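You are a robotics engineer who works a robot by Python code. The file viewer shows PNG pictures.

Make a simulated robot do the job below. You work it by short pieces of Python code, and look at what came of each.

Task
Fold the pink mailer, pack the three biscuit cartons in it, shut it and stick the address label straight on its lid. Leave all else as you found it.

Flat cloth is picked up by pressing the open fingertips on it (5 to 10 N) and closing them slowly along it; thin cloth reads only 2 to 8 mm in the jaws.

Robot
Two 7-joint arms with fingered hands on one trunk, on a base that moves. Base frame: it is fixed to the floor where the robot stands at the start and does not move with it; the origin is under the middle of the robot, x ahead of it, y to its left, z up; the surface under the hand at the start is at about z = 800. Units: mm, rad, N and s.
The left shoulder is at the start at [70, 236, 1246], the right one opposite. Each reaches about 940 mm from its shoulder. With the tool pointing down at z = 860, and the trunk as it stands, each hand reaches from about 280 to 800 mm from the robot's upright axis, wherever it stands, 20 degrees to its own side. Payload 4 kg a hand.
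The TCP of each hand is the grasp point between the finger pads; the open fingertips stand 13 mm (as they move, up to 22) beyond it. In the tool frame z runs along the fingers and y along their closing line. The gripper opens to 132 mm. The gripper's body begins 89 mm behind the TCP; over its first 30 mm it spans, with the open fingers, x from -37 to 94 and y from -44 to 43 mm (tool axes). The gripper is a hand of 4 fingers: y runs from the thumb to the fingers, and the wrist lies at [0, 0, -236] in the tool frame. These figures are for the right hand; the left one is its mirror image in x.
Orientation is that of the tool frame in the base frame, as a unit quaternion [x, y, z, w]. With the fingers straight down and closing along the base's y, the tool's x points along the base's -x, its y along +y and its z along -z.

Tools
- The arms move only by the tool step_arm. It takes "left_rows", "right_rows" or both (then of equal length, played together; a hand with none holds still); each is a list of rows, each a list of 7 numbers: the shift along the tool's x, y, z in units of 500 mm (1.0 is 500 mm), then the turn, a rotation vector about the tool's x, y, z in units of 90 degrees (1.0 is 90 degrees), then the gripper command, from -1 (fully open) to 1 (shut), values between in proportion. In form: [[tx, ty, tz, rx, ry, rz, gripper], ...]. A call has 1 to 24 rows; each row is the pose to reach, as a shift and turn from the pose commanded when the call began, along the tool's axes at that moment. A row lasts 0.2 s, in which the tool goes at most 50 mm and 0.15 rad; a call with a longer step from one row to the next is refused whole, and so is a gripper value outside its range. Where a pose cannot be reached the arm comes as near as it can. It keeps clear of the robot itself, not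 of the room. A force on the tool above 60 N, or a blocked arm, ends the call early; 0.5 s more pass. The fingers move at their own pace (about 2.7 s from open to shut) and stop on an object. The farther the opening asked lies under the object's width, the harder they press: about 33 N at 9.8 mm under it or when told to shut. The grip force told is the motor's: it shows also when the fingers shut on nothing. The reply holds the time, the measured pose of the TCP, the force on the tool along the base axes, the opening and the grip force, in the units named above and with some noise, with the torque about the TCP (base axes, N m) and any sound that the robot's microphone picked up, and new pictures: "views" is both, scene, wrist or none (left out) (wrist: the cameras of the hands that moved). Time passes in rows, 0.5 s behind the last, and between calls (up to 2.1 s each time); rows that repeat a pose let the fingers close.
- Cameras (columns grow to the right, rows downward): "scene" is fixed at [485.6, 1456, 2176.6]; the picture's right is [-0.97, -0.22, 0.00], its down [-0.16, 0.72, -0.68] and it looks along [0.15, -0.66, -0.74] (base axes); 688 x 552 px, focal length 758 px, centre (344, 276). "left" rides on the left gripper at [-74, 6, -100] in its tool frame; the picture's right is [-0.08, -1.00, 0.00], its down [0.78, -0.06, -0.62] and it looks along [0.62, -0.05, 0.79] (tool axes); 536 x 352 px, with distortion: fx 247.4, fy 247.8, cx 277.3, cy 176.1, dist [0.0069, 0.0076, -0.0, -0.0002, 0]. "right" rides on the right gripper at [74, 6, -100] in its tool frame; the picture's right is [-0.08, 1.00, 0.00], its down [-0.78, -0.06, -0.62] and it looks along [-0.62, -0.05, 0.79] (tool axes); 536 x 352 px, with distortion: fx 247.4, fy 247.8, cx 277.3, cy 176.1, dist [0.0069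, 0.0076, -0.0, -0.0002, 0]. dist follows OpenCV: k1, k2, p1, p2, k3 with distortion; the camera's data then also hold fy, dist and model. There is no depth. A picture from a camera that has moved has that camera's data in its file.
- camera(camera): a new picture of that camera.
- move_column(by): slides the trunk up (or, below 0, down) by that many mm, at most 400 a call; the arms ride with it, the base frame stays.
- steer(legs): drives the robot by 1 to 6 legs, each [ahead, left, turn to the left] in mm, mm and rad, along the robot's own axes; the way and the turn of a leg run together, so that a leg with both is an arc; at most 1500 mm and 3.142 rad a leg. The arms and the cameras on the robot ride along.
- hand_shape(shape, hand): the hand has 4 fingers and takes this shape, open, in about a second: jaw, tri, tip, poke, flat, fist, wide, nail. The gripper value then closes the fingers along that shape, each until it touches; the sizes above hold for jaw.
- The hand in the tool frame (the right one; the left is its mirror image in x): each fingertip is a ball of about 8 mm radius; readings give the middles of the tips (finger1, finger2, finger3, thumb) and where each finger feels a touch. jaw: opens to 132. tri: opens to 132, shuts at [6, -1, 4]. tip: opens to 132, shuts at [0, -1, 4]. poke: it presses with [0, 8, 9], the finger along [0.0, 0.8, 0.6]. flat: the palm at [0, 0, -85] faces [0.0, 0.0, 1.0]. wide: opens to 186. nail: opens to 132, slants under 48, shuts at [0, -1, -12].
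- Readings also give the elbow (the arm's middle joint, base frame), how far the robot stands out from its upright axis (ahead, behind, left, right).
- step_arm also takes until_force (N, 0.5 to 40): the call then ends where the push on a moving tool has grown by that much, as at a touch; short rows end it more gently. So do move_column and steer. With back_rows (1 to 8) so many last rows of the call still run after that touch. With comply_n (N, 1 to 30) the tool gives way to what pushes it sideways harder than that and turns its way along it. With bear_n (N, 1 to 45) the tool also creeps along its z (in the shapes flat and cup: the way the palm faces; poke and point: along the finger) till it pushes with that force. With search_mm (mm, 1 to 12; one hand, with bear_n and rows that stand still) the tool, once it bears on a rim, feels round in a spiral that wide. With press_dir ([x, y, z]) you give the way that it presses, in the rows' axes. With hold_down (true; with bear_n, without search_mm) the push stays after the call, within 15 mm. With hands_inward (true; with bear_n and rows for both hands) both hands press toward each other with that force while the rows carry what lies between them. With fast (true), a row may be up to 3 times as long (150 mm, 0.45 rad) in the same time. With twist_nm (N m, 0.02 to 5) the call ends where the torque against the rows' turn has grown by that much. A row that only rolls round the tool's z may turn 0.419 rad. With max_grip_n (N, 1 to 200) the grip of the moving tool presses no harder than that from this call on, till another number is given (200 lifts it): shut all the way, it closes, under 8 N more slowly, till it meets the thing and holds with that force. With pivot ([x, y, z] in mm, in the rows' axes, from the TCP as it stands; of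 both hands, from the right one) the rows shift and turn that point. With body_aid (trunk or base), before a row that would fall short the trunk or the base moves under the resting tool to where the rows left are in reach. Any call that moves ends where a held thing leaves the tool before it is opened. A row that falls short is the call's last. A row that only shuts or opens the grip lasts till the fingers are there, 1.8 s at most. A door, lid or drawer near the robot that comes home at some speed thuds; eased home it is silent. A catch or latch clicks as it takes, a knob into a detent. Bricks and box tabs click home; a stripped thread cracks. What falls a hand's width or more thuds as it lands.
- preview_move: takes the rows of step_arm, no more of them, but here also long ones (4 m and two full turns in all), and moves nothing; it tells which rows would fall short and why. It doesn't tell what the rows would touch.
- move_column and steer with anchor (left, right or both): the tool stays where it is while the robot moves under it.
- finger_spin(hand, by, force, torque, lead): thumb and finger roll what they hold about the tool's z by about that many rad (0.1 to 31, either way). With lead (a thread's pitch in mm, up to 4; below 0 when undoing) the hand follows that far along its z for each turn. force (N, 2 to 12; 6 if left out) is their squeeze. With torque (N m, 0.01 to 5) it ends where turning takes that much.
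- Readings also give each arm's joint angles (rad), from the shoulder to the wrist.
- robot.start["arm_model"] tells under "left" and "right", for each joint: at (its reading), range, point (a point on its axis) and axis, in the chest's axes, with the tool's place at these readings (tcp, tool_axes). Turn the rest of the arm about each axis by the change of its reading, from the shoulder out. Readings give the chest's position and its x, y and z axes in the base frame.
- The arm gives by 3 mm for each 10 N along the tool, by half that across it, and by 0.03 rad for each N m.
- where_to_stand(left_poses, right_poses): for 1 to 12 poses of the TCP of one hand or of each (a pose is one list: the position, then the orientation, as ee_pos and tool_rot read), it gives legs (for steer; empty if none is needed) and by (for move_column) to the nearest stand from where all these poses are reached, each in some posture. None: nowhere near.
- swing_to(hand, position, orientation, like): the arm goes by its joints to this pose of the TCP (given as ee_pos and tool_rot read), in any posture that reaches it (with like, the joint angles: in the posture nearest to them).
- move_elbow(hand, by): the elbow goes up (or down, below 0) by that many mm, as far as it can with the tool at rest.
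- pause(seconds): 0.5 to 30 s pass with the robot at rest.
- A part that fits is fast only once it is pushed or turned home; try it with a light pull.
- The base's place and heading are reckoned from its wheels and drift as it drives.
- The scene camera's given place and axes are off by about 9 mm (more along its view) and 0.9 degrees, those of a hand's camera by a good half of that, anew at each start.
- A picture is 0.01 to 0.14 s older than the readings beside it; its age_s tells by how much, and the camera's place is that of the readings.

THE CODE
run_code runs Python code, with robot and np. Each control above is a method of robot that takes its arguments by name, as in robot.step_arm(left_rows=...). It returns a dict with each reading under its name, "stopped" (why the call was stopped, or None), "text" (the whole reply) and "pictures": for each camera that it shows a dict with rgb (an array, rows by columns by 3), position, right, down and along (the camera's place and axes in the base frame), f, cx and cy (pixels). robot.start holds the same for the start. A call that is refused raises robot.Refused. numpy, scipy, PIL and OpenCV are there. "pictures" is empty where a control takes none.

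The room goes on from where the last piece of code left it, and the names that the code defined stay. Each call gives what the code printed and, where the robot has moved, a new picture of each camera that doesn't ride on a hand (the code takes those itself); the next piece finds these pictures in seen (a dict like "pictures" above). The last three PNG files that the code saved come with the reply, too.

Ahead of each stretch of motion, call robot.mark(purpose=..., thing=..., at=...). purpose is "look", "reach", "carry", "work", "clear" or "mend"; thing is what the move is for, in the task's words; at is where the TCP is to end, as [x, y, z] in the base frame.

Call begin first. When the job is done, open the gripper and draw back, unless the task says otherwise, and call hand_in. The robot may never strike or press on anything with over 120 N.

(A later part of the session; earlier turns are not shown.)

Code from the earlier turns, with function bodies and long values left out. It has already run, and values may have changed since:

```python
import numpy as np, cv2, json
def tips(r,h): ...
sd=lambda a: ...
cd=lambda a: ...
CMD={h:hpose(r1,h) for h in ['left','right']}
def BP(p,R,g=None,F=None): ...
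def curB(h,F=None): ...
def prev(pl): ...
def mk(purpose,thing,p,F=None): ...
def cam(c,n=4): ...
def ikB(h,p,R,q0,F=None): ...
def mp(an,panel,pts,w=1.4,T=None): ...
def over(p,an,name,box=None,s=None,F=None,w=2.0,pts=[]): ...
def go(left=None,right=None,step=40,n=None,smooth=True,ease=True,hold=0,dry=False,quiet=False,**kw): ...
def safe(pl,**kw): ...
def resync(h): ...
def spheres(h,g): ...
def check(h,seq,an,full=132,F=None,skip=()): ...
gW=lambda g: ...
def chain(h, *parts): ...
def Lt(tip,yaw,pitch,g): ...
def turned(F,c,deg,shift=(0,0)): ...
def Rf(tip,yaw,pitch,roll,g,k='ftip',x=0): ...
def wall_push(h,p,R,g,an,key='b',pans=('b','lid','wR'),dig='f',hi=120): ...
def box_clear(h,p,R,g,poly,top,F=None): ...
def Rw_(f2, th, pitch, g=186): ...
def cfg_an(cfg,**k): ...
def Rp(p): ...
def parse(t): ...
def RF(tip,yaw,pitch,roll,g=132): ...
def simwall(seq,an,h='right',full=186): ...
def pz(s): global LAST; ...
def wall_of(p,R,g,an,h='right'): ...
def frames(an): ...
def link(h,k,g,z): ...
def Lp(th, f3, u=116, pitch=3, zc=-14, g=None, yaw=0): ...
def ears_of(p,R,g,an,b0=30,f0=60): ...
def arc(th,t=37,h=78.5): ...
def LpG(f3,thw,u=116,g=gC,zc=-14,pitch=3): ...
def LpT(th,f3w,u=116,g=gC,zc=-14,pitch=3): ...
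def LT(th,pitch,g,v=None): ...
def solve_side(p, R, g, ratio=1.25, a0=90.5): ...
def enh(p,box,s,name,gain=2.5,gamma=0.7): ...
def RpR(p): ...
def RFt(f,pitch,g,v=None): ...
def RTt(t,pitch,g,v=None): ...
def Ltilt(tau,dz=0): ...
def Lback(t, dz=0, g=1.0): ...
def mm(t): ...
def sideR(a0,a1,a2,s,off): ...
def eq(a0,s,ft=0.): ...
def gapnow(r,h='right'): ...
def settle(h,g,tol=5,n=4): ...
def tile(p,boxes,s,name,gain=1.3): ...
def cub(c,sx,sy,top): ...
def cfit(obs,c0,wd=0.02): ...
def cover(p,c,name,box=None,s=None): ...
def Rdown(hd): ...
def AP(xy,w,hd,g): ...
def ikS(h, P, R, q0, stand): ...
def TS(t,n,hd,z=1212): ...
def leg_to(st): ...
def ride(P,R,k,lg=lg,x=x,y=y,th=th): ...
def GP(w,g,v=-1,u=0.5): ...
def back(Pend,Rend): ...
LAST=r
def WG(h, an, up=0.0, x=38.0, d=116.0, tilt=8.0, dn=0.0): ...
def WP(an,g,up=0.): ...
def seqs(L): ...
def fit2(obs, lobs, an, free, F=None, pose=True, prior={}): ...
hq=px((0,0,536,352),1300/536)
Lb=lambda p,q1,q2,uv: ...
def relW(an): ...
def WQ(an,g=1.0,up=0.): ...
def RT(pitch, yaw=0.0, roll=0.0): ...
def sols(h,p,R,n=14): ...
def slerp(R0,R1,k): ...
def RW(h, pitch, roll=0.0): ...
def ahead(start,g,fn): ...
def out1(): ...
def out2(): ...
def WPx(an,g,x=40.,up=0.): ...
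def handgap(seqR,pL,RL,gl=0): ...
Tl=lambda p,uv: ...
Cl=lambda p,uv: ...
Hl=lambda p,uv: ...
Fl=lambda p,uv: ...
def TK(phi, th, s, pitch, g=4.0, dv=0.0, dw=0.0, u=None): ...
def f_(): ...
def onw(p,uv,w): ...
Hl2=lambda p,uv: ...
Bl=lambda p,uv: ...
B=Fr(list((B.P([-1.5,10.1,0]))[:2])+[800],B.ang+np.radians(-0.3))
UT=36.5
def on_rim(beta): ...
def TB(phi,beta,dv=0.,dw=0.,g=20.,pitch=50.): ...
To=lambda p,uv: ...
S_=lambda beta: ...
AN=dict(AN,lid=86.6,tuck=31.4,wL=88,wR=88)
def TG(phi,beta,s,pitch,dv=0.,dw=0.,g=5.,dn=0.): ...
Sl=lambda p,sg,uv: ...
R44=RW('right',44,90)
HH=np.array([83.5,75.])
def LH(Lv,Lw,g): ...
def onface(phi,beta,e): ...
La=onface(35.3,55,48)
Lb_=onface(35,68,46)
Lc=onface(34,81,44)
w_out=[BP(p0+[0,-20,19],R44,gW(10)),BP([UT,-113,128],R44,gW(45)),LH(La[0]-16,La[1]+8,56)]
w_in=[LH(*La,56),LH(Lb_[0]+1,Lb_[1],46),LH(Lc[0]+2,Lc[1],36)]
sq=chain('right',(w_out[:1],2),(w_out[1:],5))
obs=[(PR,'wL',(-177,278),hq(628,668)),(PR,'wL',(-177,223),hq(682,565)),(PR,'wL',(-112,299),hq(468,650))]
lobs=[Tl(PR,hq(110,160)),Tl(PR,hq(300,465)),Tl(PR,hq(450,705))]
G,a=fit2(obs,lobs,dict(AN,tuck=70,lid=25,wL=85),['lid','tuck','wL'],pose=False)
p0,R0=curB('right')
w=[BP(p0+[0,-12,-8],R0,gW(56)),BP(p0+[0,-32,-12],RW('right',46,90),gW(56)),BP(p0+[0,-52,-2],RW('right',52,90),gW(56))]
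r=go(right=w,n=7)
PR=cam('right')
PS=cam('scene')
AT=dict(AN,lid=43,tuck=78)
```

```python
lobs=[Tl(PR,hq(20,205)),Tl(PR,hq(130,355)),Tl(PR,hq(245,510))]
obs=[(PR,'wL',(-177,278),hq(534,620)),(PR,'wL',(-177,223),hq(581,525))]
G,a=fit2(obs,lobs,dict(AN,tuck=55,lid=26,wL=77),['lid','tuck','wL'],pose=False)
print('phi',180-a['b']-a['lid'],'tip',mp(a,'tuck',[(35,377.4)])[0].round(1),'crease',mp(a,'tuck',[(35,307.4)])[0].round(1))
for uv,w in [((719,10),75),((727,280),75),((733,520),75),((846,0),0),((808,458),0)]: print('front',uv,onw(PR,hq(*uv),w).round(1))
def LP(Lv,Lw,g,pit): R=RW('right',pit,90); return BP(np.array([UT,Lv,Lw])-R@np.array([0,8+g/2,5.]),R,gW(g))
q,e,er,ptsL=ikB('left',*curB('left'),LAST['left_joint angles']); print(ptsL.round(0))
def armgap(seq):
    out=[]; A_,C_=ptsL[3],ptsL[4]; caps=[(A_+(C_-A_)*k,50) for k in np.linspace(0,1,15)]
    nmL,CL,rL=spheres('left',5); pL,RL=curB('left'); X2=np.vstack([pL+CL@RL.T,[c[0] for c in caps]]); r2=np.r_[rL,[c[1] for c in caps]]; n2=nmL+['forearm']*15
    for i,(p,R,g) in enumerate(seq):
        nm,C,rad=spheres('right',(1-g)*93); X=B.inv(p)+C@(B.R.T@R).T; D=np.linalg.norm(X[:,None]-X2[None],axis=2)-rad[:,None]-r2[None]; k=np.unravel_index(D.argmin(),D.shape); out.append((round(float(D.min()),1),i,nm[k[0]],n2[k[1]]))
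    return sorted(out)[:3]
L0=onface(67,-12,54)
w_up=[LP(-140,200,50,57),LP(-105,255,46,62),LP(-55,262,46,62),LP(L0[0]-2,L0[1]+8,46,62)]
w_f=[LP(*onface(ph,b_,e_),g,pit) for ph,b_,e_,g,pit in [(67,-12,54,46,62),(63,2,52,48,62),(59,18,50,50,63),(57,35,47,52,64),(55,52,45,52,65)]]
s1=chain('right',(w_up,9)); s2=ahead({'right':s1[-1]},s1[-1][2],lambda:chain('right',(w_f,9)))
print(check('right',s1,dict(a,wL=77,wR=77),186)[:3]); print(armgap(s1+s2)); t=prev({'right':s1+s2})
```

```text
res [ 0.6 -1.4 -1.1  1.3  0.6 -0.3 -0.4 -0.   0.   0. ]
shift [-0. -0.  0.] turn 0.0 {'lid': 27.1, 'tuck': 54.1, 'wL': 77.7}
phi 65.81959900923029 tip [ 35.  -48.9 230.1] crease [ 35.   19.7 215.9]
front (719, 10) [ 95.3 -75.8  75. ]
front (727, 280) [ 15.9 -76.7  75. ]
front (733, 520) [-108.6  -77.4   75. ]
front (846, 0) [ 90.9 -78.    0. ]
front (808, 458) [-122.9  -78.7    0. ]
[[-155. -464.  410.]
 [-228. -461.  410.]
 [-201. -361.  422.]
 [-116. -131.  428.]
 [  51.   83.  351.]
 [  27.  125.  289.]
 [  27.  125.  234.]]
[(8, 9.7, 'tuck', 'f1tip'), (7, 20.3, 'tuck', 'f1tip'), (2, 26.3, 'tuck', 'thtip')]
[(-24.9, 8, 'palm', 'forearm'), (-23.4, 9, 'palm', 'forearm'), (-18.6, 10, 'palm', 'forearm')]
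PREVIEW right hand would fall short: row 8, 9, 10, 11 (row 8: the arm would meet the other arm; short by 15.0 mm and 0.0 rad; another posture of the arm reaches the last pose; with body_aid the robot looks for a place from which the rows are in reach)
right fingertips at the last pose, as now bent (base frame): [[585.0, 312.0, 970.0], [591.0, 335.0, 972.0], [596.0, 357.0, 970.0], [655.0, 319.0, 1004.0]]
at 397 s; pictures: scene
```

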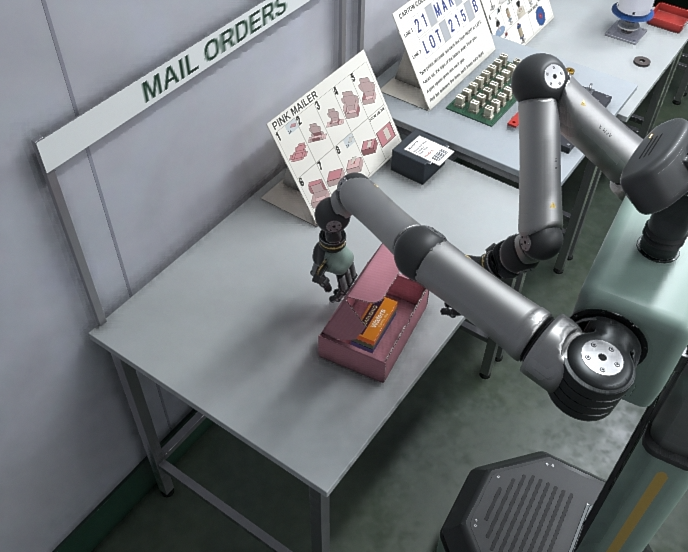

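```python
UT=72.; AN=dict(a,wL=78,wR=78); HH=np.array([82.5,75.])
L0=onface(66,-12,54)
def LPu(u,*k):
    w=LP(*k); return (w[0]+B.R@np.array([u-UT,0,0]),w[1],w[2])
w_up=[LPu(50,-142,200,50,55),LPu(66,-108,254,46,57),LP(-58,262,46,57),LP(L0[0]-2,L0[1]+8,46,57)]
w_f=[LP(*onface(ph,b_,e_),g,pit) for ph,b_,e_,g,pit in [(66,-12,54,46,57),(62,2,52,48,58),(58,18,50,50,60),(56,35,47,52,62),(54,52,45,52,64)]]
s1=chain('right',(w_up,8)); s2=ahead({'right':s1[-1]},s1[-1][2],lambda:chain('right',(w_f,9)))
print(check('right',s1,AN,186)[:3]); print(armgap(s1+s2)); t=prev({'right':s1+s2})
```

```text
[(7, 8.0, 'tuck', 'f1tip'), (6, 21.7, 'tuck', 'f2tip'), (1, 30.2, 'tuck', 'thtip')]
[(5.4, 7, 'thpip', 'forearm'), (8.4, 8, 'thpip', 'forearm'), (13.5, 6, 'thpip', 'forearm')]
PREVIEW every row is in reach
right fingertips at the last pose, as now bent (base frame): [[573.0, 279.0, 969.0], [579.0, 301.0, 970.0], [585.0, 323.0, 969.0], [643.0, 285.0, 1003.0]]
at 397 s; pictures: scene
```

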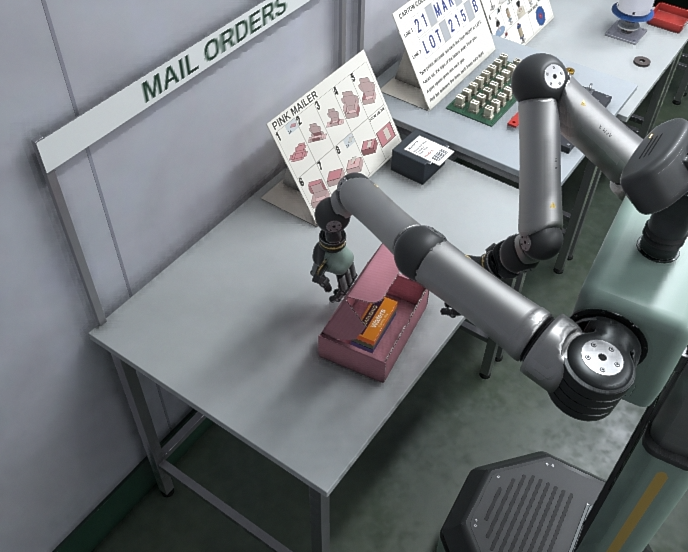

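```python
w_up=[LPu(50,-142,200,44,55),LPu(66,-108,254,34,56),LP(-60,261,32,56),LP(L0[0]-3,L0[1]+8,32,56)]
w_f=[LP(*onface(ph,b_,e_),g,pit) for ph,b_,e_,g,pit in [(66,-12,54,34,56),(62,2,52,46,57),(58,18,50,52,60),(56,35,47,52,62),(54,52,45,52,64)]]
s1=chain('right',(w_up,8)); s2=ahead({'right':s1[-1]},s1[-1][2],lambda:chain('right',(w_f,10)))
print(armgap(s1+s2))
mk('work','tuck flap of the mailer',B.inv(s2[-1][0]))
r=safe({'right':s1+s2})
print(r['right_fingertips'],B.inv(tips(r,'right')).round(1))
PR=cam('right'); PS=cam('scene'); AT=dict(AN,lid=93-54,tuck=106,wL=85,wR=85)
over(PR,AT,'r.png'); over(PS,AT,'s.png',(305,250,445,390),8)
```

```text
[(14.6, 7, 'thpip', 'forearm'), (15.1, 8, 'thpip', 'forearm'), (18.2, 9, 'palm', 'forearm')]
t 400.9 stopped: None
  left B [ 28.2 124.4  57.5] F [ 2.3 13.7  1.1] gap 3.5 gf 0.1 q [ 1.67 -0.23 -2.31  0.61 -1.16  0.67 -0.57]
  right B [ 73.1 -17.2 208.9] F [  4.  -16.1  40.9] gap 57.2 gf 0.0 q [ 2.22  0.28 -2.04  2.12 -1.11 -0.11  0.17]
   left_touch: [[-22.3, 47.9, -37.6], [0.3, 47.5, -36.7], [22.9, 48.3, -36.7], -] | right_touch: [-, -, -, [1.8, -43.1, 10.9]] | right joints allow a turn about the tool's z of: [2.967, -3.316] | stops so far: 1, the hardest at 64 N
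   err right [ 1.1 -1.8 18.9] [ 4.2  0.4 -0.1]
[[23.3, 33.2, 5.2], [-0.5, 33.9, 4.6], [-23.5, 34.8, 5.0], [0.2, -40.7, 2.3]] [[ 96.2 -43.3 187.5]
 [ 72.4 -44.2 187.9]
 [ 49.3 -44.7 187.3]
 [ 73.5  19.2 227.4]]
at 401 s; pictures: scene, r.png, s.png
```

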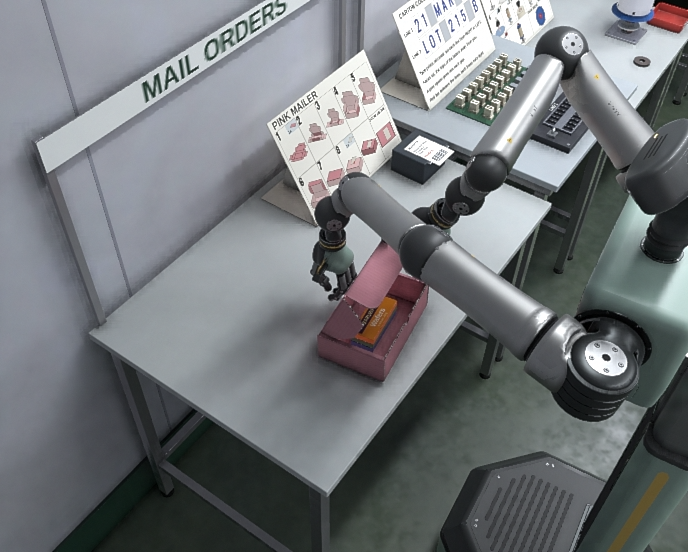

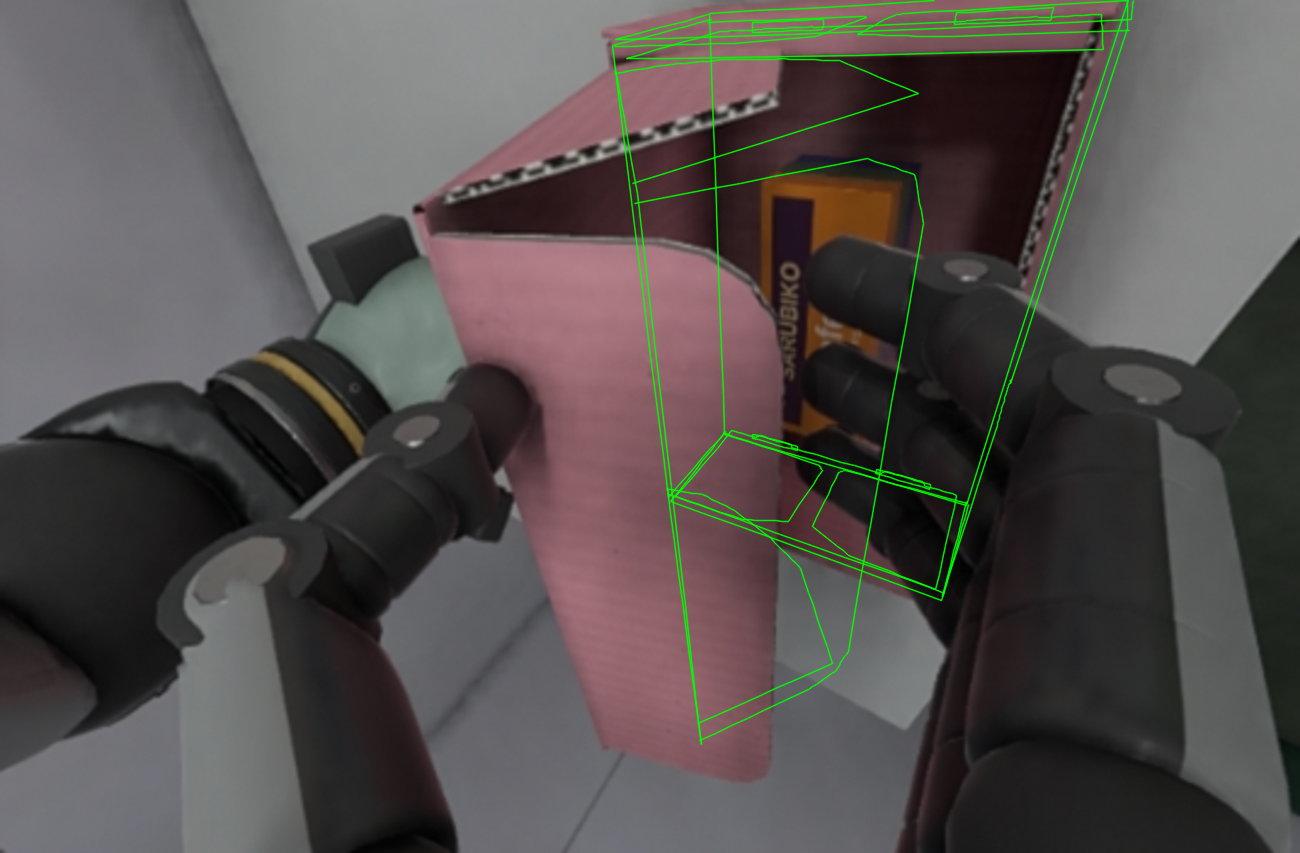

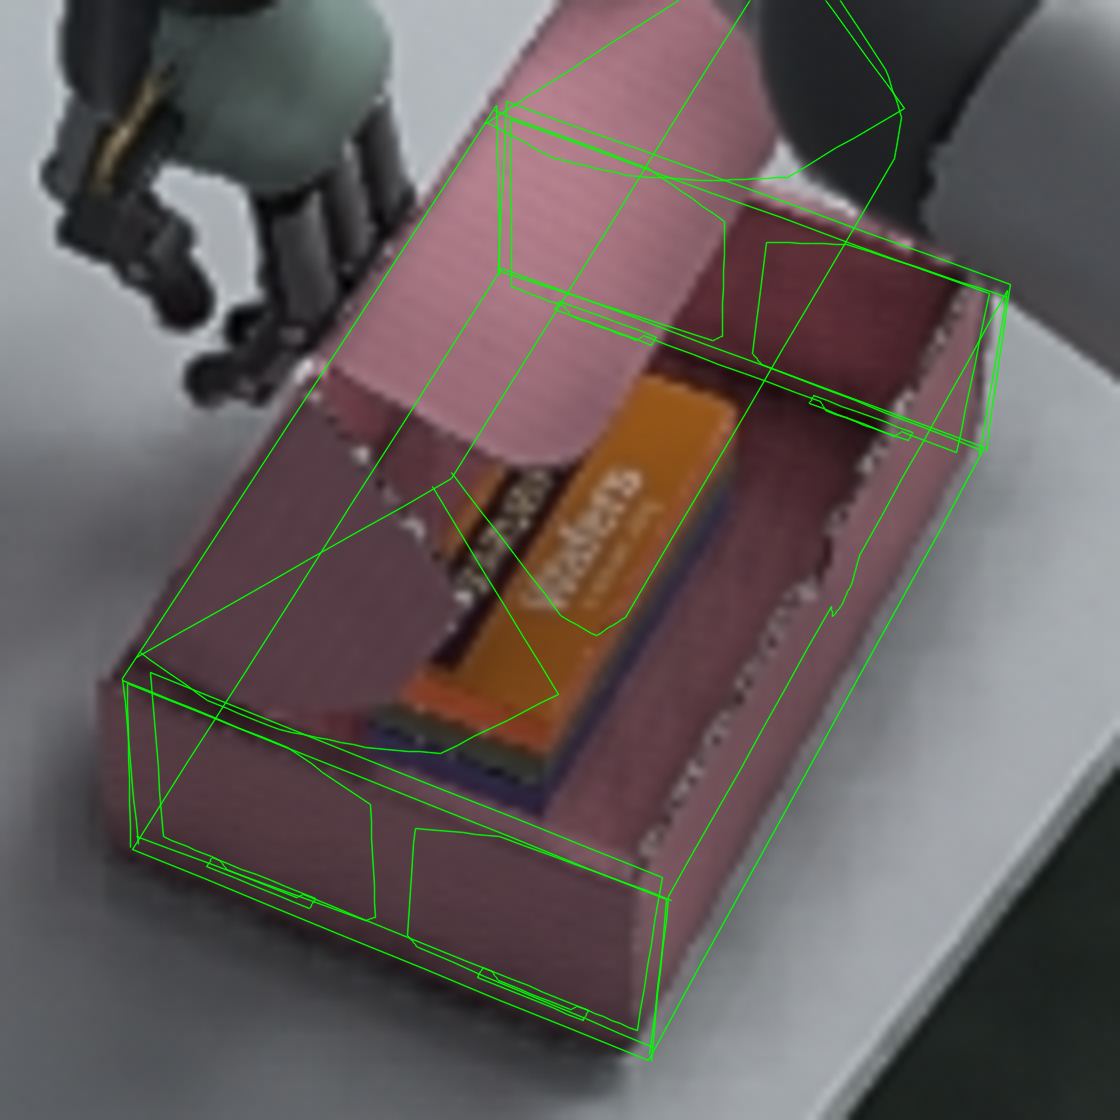

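```python
p0,R0=curB('right')
mk('mend','lid of the mailer',p0+[0,-8,30])
r=go(right=[BP(p0+[0,-8,30],R0,gW(52))],n=3)
print(r['right_fingertips'],B.inv(tips(r,'right')).round(1))
PR=cam('right'); PS=cam('scene'); PL_=cam('left')
over(PR,AN,'r.png'); enh(PR,(225,0,345,90),10,'r2.png',1.8,0.9); enh(PS,(310,310,390,370),14,'s.png',2.0,0.9)
```

```text
t 402.0 stopped: None
  left B [ 26.6 125.   53.7] F [-0.8  0.7 -0.3] gap 6.2 gf 0.1 q [ 1.68 -0.21 -2.27  0.66 -1.17  0.63 -0.56]
  right B [ 72.1 -22.6 219.9] F [-0.3  1.4  0.5] gap 42.8 gf 0.1 q [ 2.26  0.28 -2.02  2.1  -1.11  0.01  0.15]
   left_touch: [[-22.8, 51.4, -37.1], -, -, -] | right_touch: [-, -, -, [-0.1, -26.8, 12.8]] | right joints allow a turn about the tool's z of: [2.793, -1.92] | stops so far: 1, the hardest at 64 N
   err right [ 0.1  0.8 -0.1] [ 0.2 -0.1 -0. ]
[[23.3, 33.2, 5.2], [-0.5, 33.9, 4.6], [-23.5, 34.8, 5.0], [0.2, -30.6, 5.4]] [[ 95.5 -50.1 200.6]
 [ 71.7 -51.  200.8]
 [ 48.7 -51.6 200. ]
 [ 72.3   7.3 228.6]]
at 402 s; pictures: scene, r.png, r2.png, s.png
```

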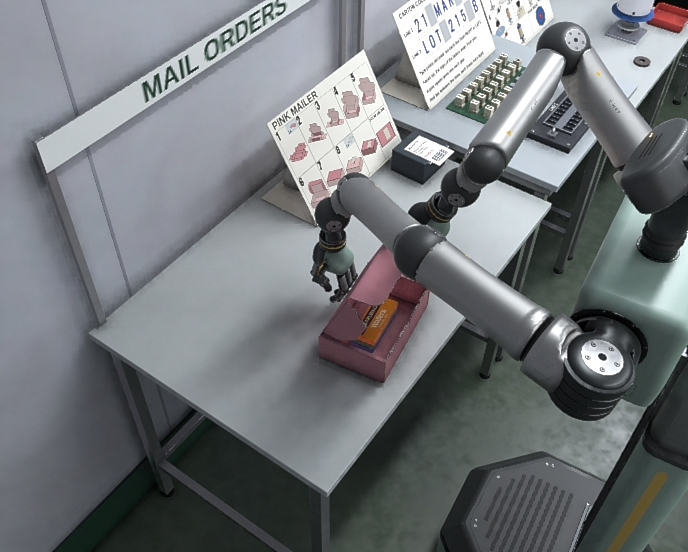

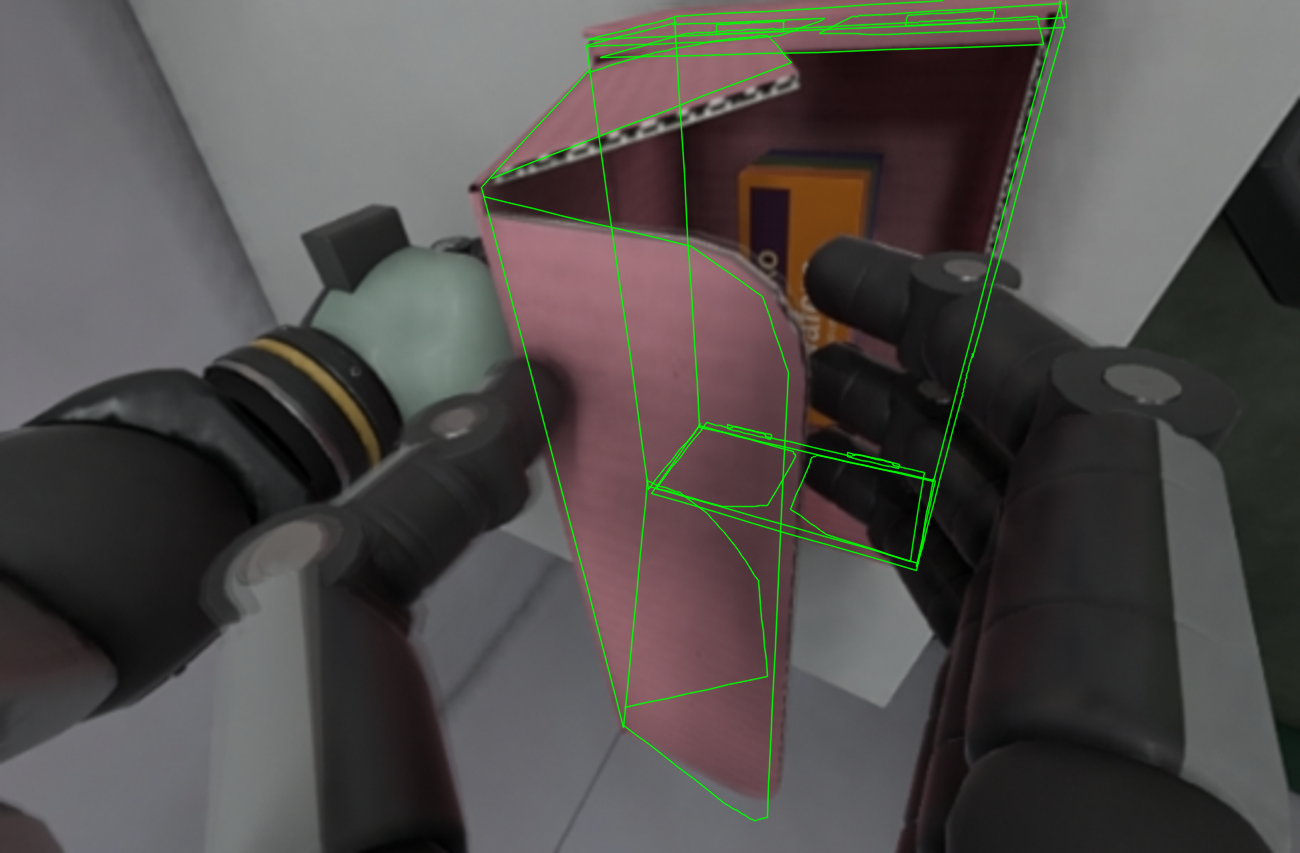

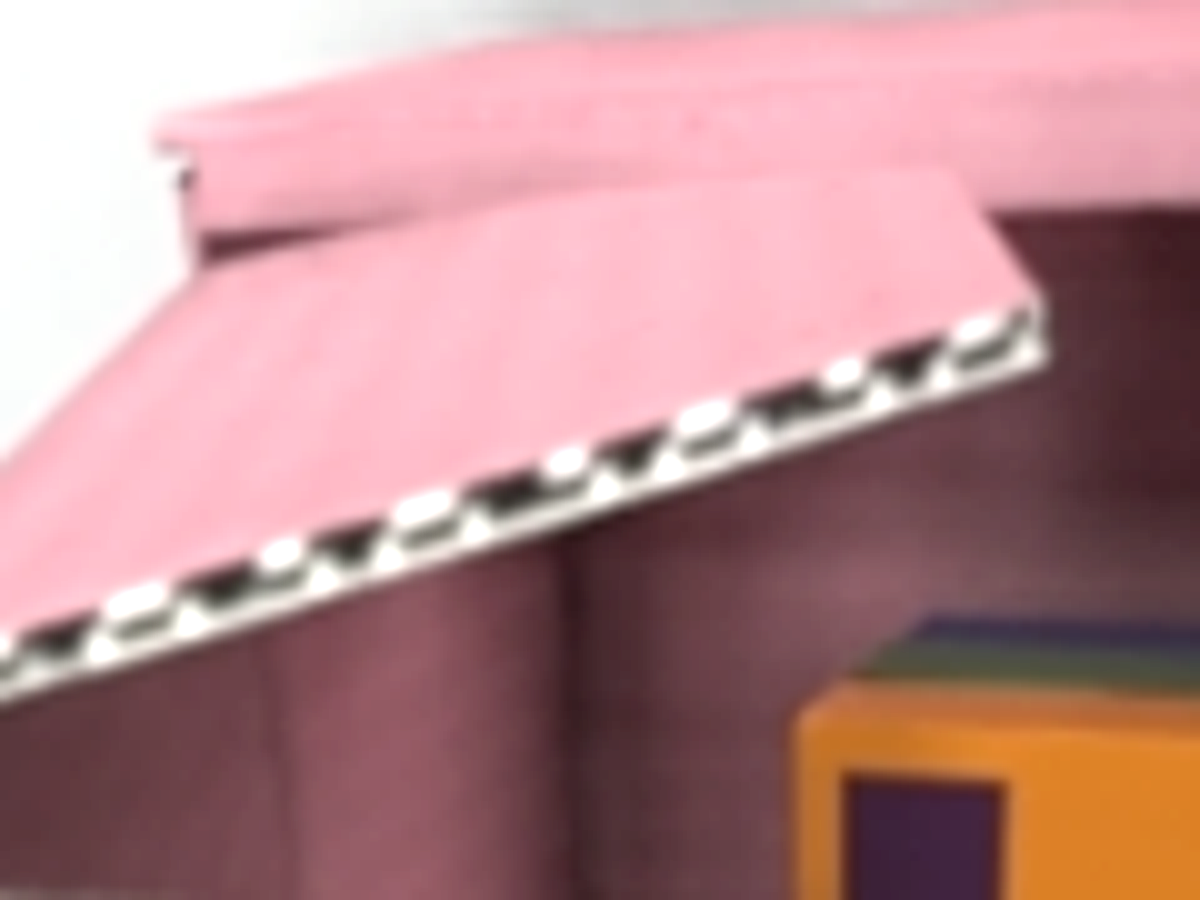

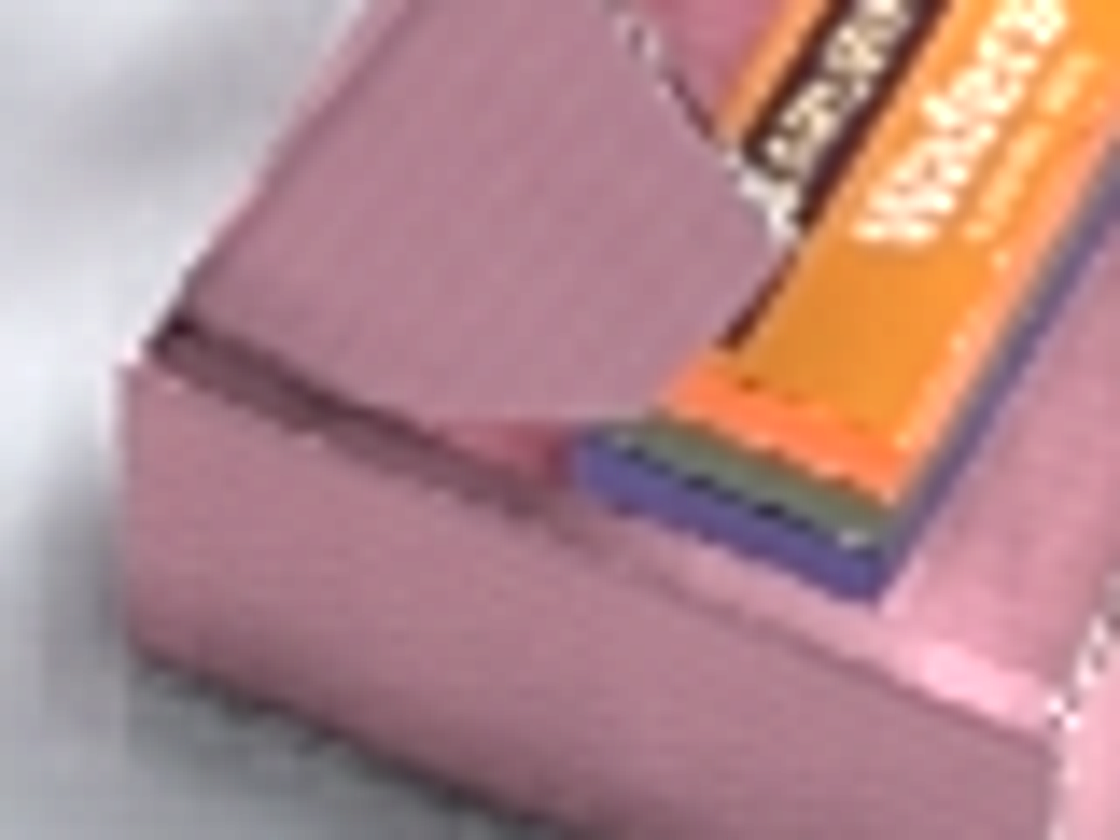

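```python
def UP(phi,th,e,g,pit,dn=0.):
    b_=th-phi; C=HH+154.6*np.array([-cd(phi),sd(phi)]); U=C-e*np.array([cd(b_),sd(b_)])+(10.6+dn)*np.array([-sd(b_),cd(b_)])
    R=RW('right',pit,90); return BP(np.r_[UT,U]-R@np.array([0,-10-g/2,4.]),R,gW(g))
wp=[UP(65,68,12,62,64,-2),UP(61,68,12,62,63,-3),UP(54,68,11.5,62,61,-3),UP(47,68,11,62,59,-3)]
print(curB('right')[0].round(1),[B.inv(w[0]).round(0).tolist() for w in wp])
sq=chain('right',(wp[:1],2),(wp[1:],5)); sq=[(p,R,gW(62)) for p,R,g in sq]
mk('work','lid of the mailer',B.inv(sq[-1][0]))
r=safe({'right':sq})
print(r['right_fingertips'],B.inv(tips(r,'right')).round(1))
PR=cam('right'); PS=cam('scene'); AT=dict(AN,lid=93-47,tuck=68,wL=86,wR=86)
over(PR,AT,'r.png'); over(PS,AT,'s.png',(305,250,445,390),8)
```

```text
[ 72.  -23.4 220. ] [[72.0, -34.0, 209.0], [72.0, -44.0, 201.0], [72.0, -59.0, 188.0], [72.0, -73.0, 174.0]]
t 404.3 stopped: None
  left B [ 27.7 126.6  53.1] F [ 0.1  0.  -0.2] gap 5.3 gf 0.0 q [ 1.68 -0.21 -2.27  0.66 -1.16  0.62 -0.56]
  right B [ 73.6 -73.6 173.2] F [-0.8 -0.7  1.9] gap 55.9 gf 0.0 q [ 2.21  0.22 -2.04  2.31 -1.15 -0.24  0.41]
   right_touch: [-, -, -, [0.1, -37.6, 13.3]] | right joints allow a turn about the tool's z of: [2.618, -3.491] | stops so far: 1, the hardest at 64 N
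   err right [ 1.6 -0.5 -0.3] [-0.   0.3  0. ]
[[23.2, 38.5, 4.8], [-0.1, 39.1, 5.5], [-22.8, 37.4, 5.6], [0.2, -33.0, 3.3]] [[  96.7 -104.2  149.2]
 [  73.4 -104.3  148.4]
 [  50.7 -102.8  149.3]
 [  73.9  -43.6  187.3]]
at 404 s; pictures: scene, r.png, s.png
```

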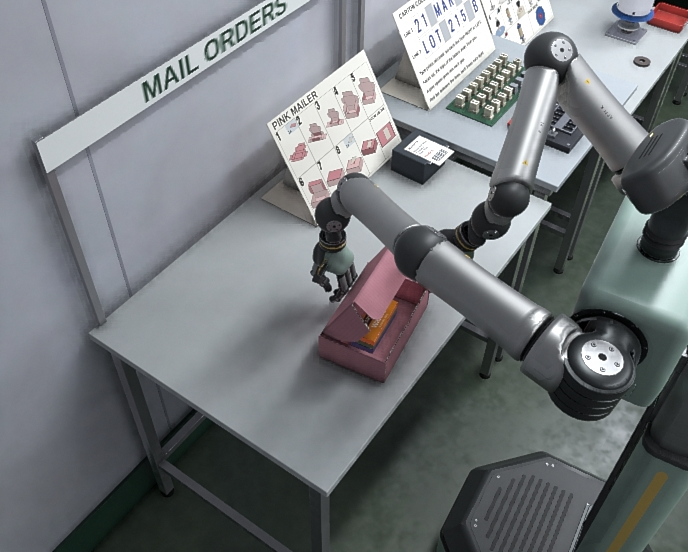

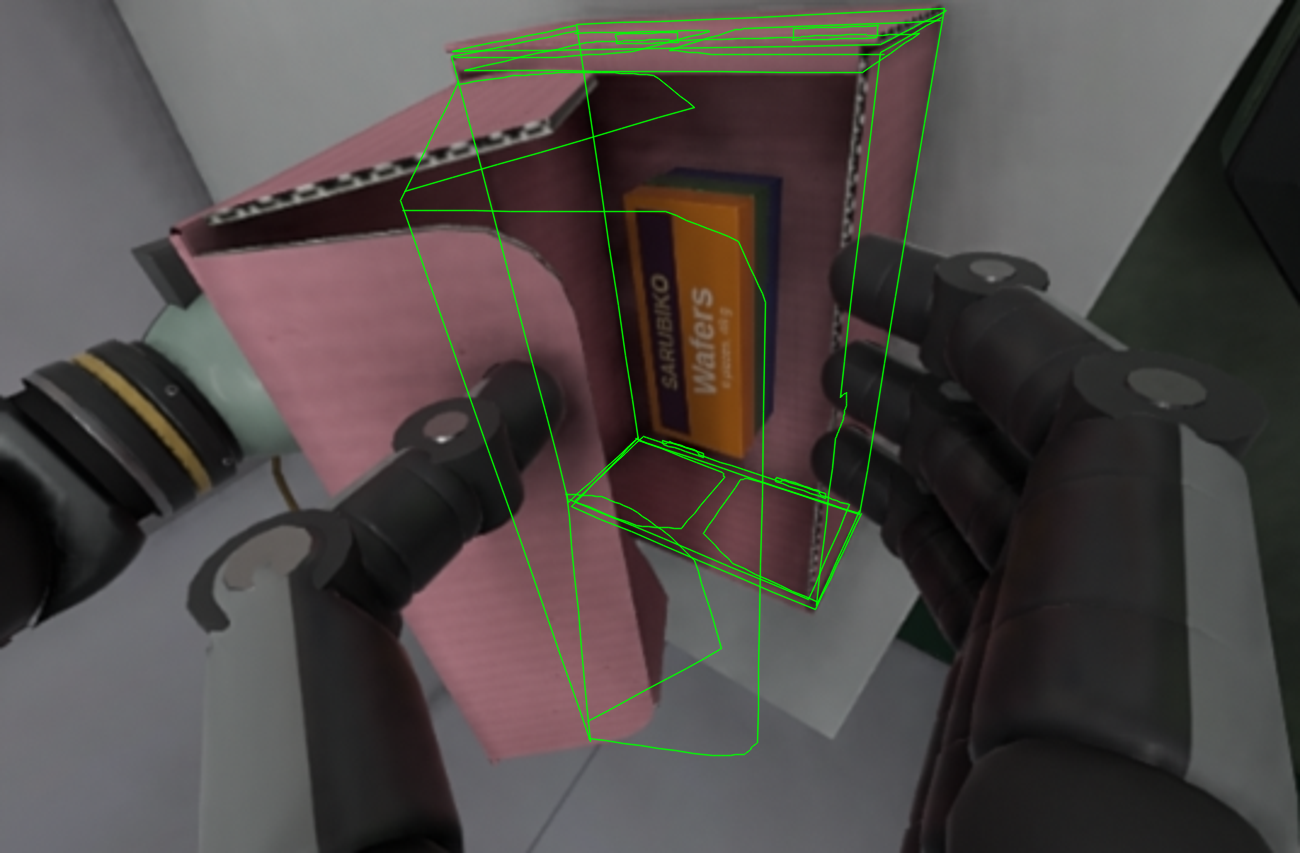

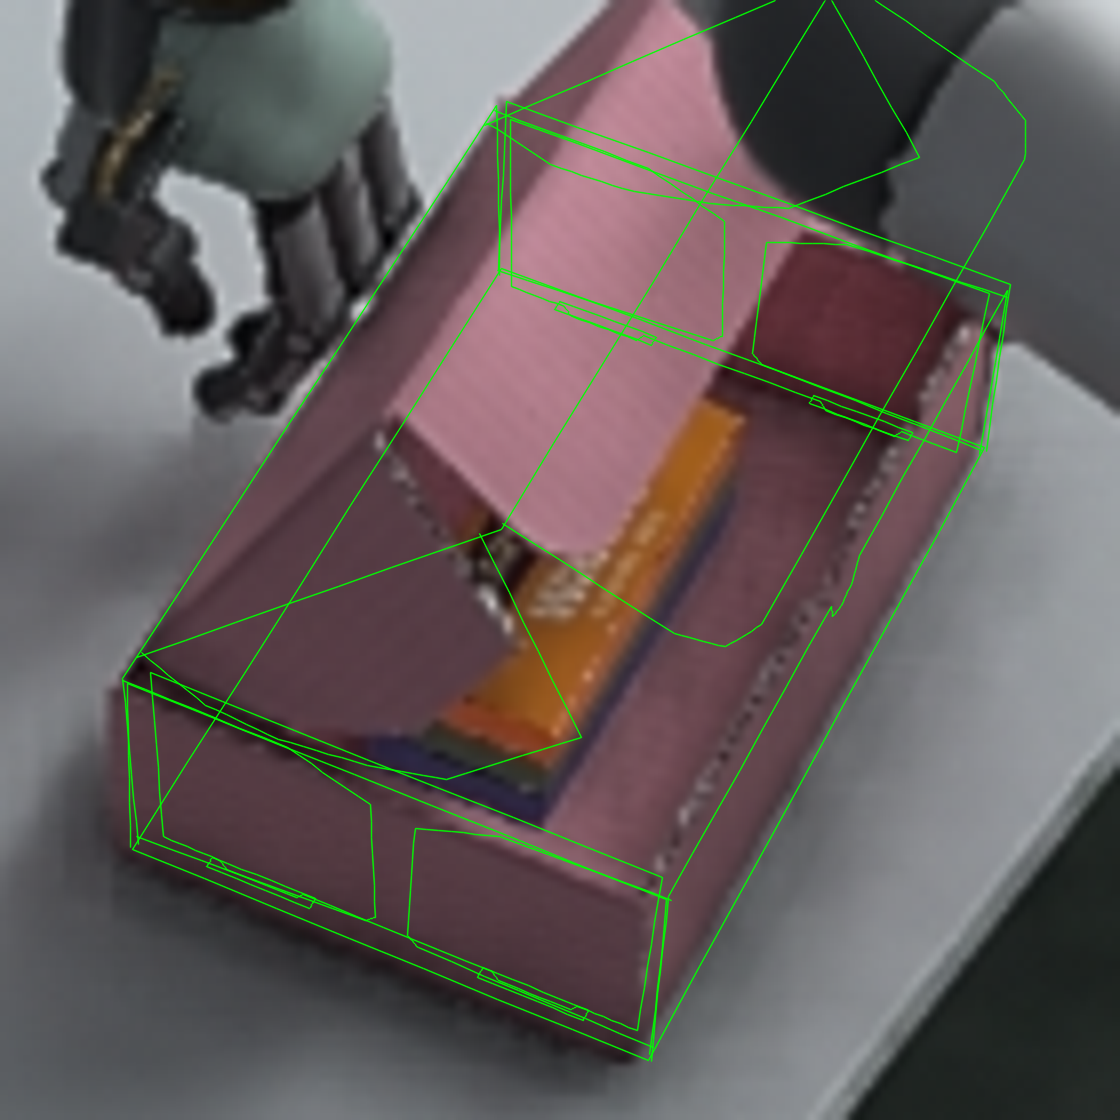

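```python
PR=cam('right'); print(robot.camera(camera='right').get('right_fingertips'))
obs=[(PR,'lid',(112.5,307.4,0),hq(174,236)),(PR,'lid',(-112.5,307.4,0),hq(495,762)),(PR,'wR',(177,278),hq(549,127)),(PR,'wL',(-177,278),hq(657,700))]
lobs=[To(PR,hq(580,335)),To(PR,hq(615,510)),To(PR,hq(652,700)),Fl(PR,hq(862,70)),Fl(PR,hq(846,230)),Fl(PR,hq(815,590))]
G,a=fit2(obs,lobs,dict(AN,tuck=93,lid=33,wL=84,wR=84),['lid','tuck','wL','wR','f'],pose=False)
print('phi',180-a['b']-a['lid'],'tip',mp(a,'tuck',[(73,377.4)])[0].round(1),'crease',mp(a,'tuck',[(73,307.4)])[0].round(1))
U=B.inv(tips(LAST,'right'))[3]; Tt=frames(a)['tuck']; print(U.round(1),((U-Tt[:3,3])@Tt[:3,:3]).round(1))
for uv,w in [((862,70),75),((846,230),75),((815,590),75)]: print('front',uv,onw(PR,hq(*uv),w).round(1))
over(PR,a,'r.png')
```

```text
None
res [ 0.1 -8.3 -1.4 -3.4  0.4 -0.1 -0.8 -0.1 -0.1  0.1  0.  -0.7 -0.4  1.8
  0.   0.2  0.1]
shift [-0. -0.  0.] turn 0.0 {'lid': 31.3, 'tuck': 94.0, 'wL': 79.4, 'wR': 84.7, 'f': 92.3}
phi 61.66787794839064 tip [ 73.  -49.5 173.6] crease [ 73.    9.6 211. ]
[ 73.9 -43.6 187.3] [ 73.9 365.   -7.1]
front (862, 70) [115.8 -75.7  75. ]
front (846, 230) [ 72.6 -75.9  75. ]
front (815, 590) [-107.9  -78.6   75. ]
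at 404 s; pictures: r.png
```

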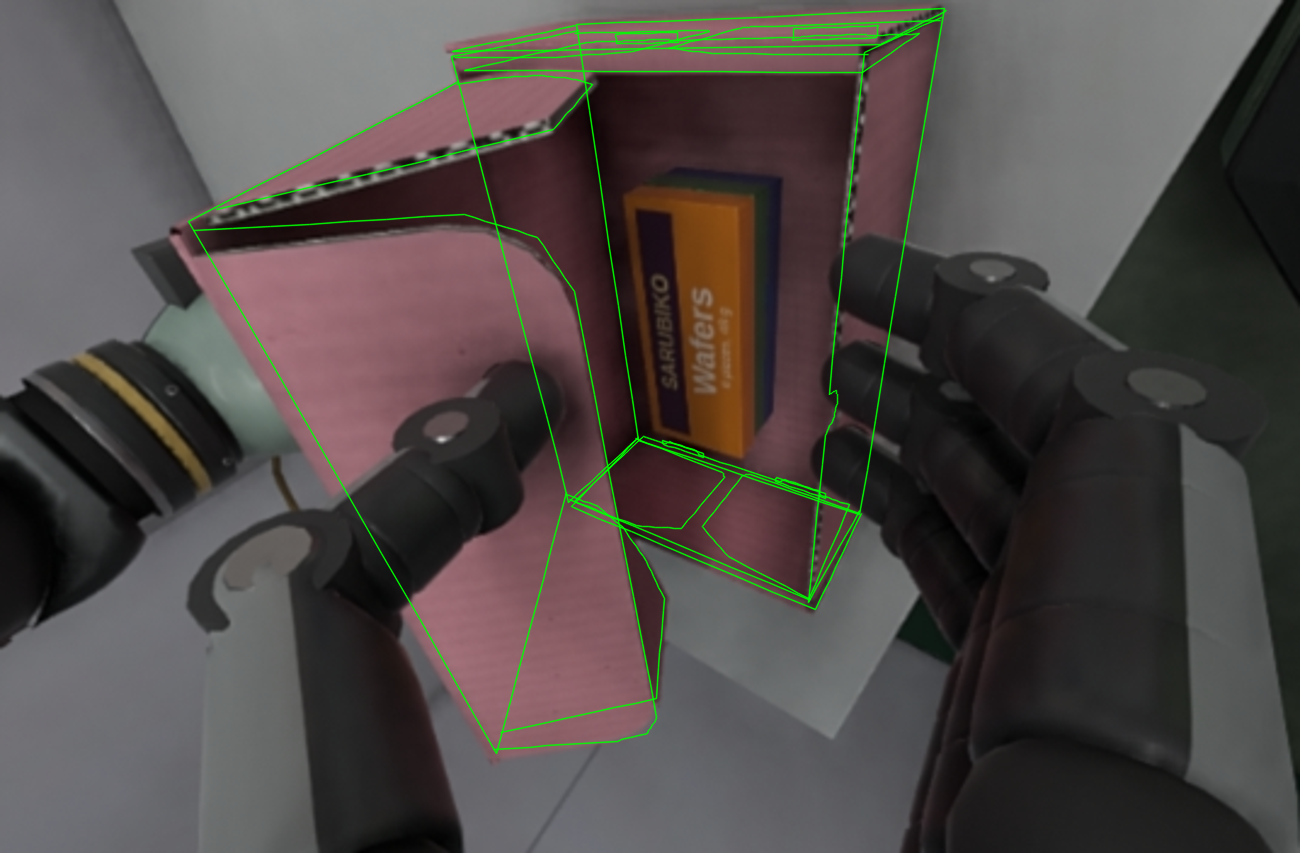

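```python
AN=dict(a); RV_=RW('left',90,90)
def hL(phi): return max(41.5*sd(phi)-21.5*cd(phi),26*sd(phi)-9*cd(phi)+8.3,10.5*sd(phi)+5*cd(phi)+8.3)
def LL(phi,dl,rc=65.,u=38.):
    q=HH+rc*np.array([-cd(phi),sd(phi)])+(hL(phi)+1.4-dl)*np.array([sd(phi),cd(phi)]); return BP(np.r_[u,q],RV_,gW(5))
def UQ(phi,th,e,pit,u,ty=-33.,dn=0.,g=62):
    b_=th-phi; C=HH+154.6*np.array([-cd(phi),sd(phi)]); U=C-e*np.array([cd(b_),sd(b_)])+(9.6+dn)*np.array([-sd(b_),cd(b_)])
    R=RW('right',pit,90); return BP(np.r_[u,U]-R@np.array([0,ty,3.3]),R,gW(g))
resync('left'); resync('right')
sl=chain('left',([LL(62,-2)],4))
ST=[(59,95,55,58,72,-33,2.5),(54,96,52,57,70,-33,3),(48,99,48,55,67,-32,3.5),(42,102,45,53,64,-32,4),(37,106,43,51,62,-31,4),(34,108,42,50,60,-31,4.5),(33,108.5,42,50,60,-31,4.5)]
slc=[LL(s[0],s[6]) for s in ST]; src=[UQ(*s[:6],dn=-1) for s in ST]
hold=[(CMD['right'][0],CMD['right'][1],gW(62))]*4
print([B.inv(s[0]).round(0).tolist() for s in sl+slc]); print(curB('right')[0].round(1),[B.inv(s[0]).round(0).tolist() for s in src])
mk('work','lid of the mailer',B.inv(slc[-1][0]))
r=safe({'left':sl+slc,'right':hold+src})
print(r['right_fingertips'],B.inv(tips(r,'right')).round(1))
PR=cam('right'); PS=cam('scene'); PL_=cam('left'); AT=dict(AN,lid=93-33,tuck=108.5,wL=86,wR=86)
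over(PR,AT,'r.png'); over(PS,AT,'s.png',(305,250,445,390),8)
```

```text
[[29.0, 113.0, 76.0], [32.0, 102.0, 100.0], [35.0, 90.0, 123.0], [38.0, 79.0, 147.0], [38.0, 70.0, 144.0], [38.0, 62.0, 141.0], [38.0, 53.0, 136.0], [38.0, 45.0, 131.0], [38.0, 40.0, 127.0], [38.0, 37.0, 124.0], [38.0, 36.0, 123.0]]
[ 72.1 -72.9 173.6] [[72.0, -76.0, 167.0], [70.0, -82.0, 156.0], [67.0, -86.0, 142.0], [64.0, -90.0, 127.0], [62.0, -91.0, 114.0], [60.0, -91.0, 106.0], [60.0, -92.0, 103.0]]
t 407.0 stopped: None
  left B [ 37.8  39.6 129.6] F [ 0.4 11.9  9.1] gap 4.3 gf 0.0 q [ 1.89  0.02 -2.01  1.28 -1.24  0.44 -0.26]
  right B [ 60.8 -94.4 108.9] F [ 3.4 -6.3 19.9] gap 57.2 gf 0.1 q [ 2.07 -0.06 -2.16  2.35 -1.25 -0.57  0.76]
   left_touch: [[-23.6, 32.3, -6.7], [0.3, 32.9, -6.4], [23.1, 32.4, -5.5], -] | right_touch: [[23.1, 39.2, 10.3], [-0.1, 38.7, 11.0], [-22.4, 38.7, 10.1], [-0.5, -52.0, -6.7]] | left joints allow a turn about the tool's z of: [3.142, -3.316] | right joints allow a turn about the tool's z of: [2.269, -3.84] | stops so far: 1, the hardest at 64 N
   err left [-0.2  3.3  6.5] [-0.1 -0.3  0.4]
   err right [ 0.8 -2.5  5.6] [-0.5 -0.2  0.3]
[[23.4, 34.4, 4.1], [0.3, 34.3, 3.9], [-23.2, 34.5, 4.8], [-0.4, -39.8, 3.7]] [[  84.4 -118.1   83.9]
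 [  61.3 -118.3   84.1]
 [  37.8 -118.    83.2]
 [  60.1  -61.3  131.4]]
at 407 s; pictures: scene, r.png, s.png
```

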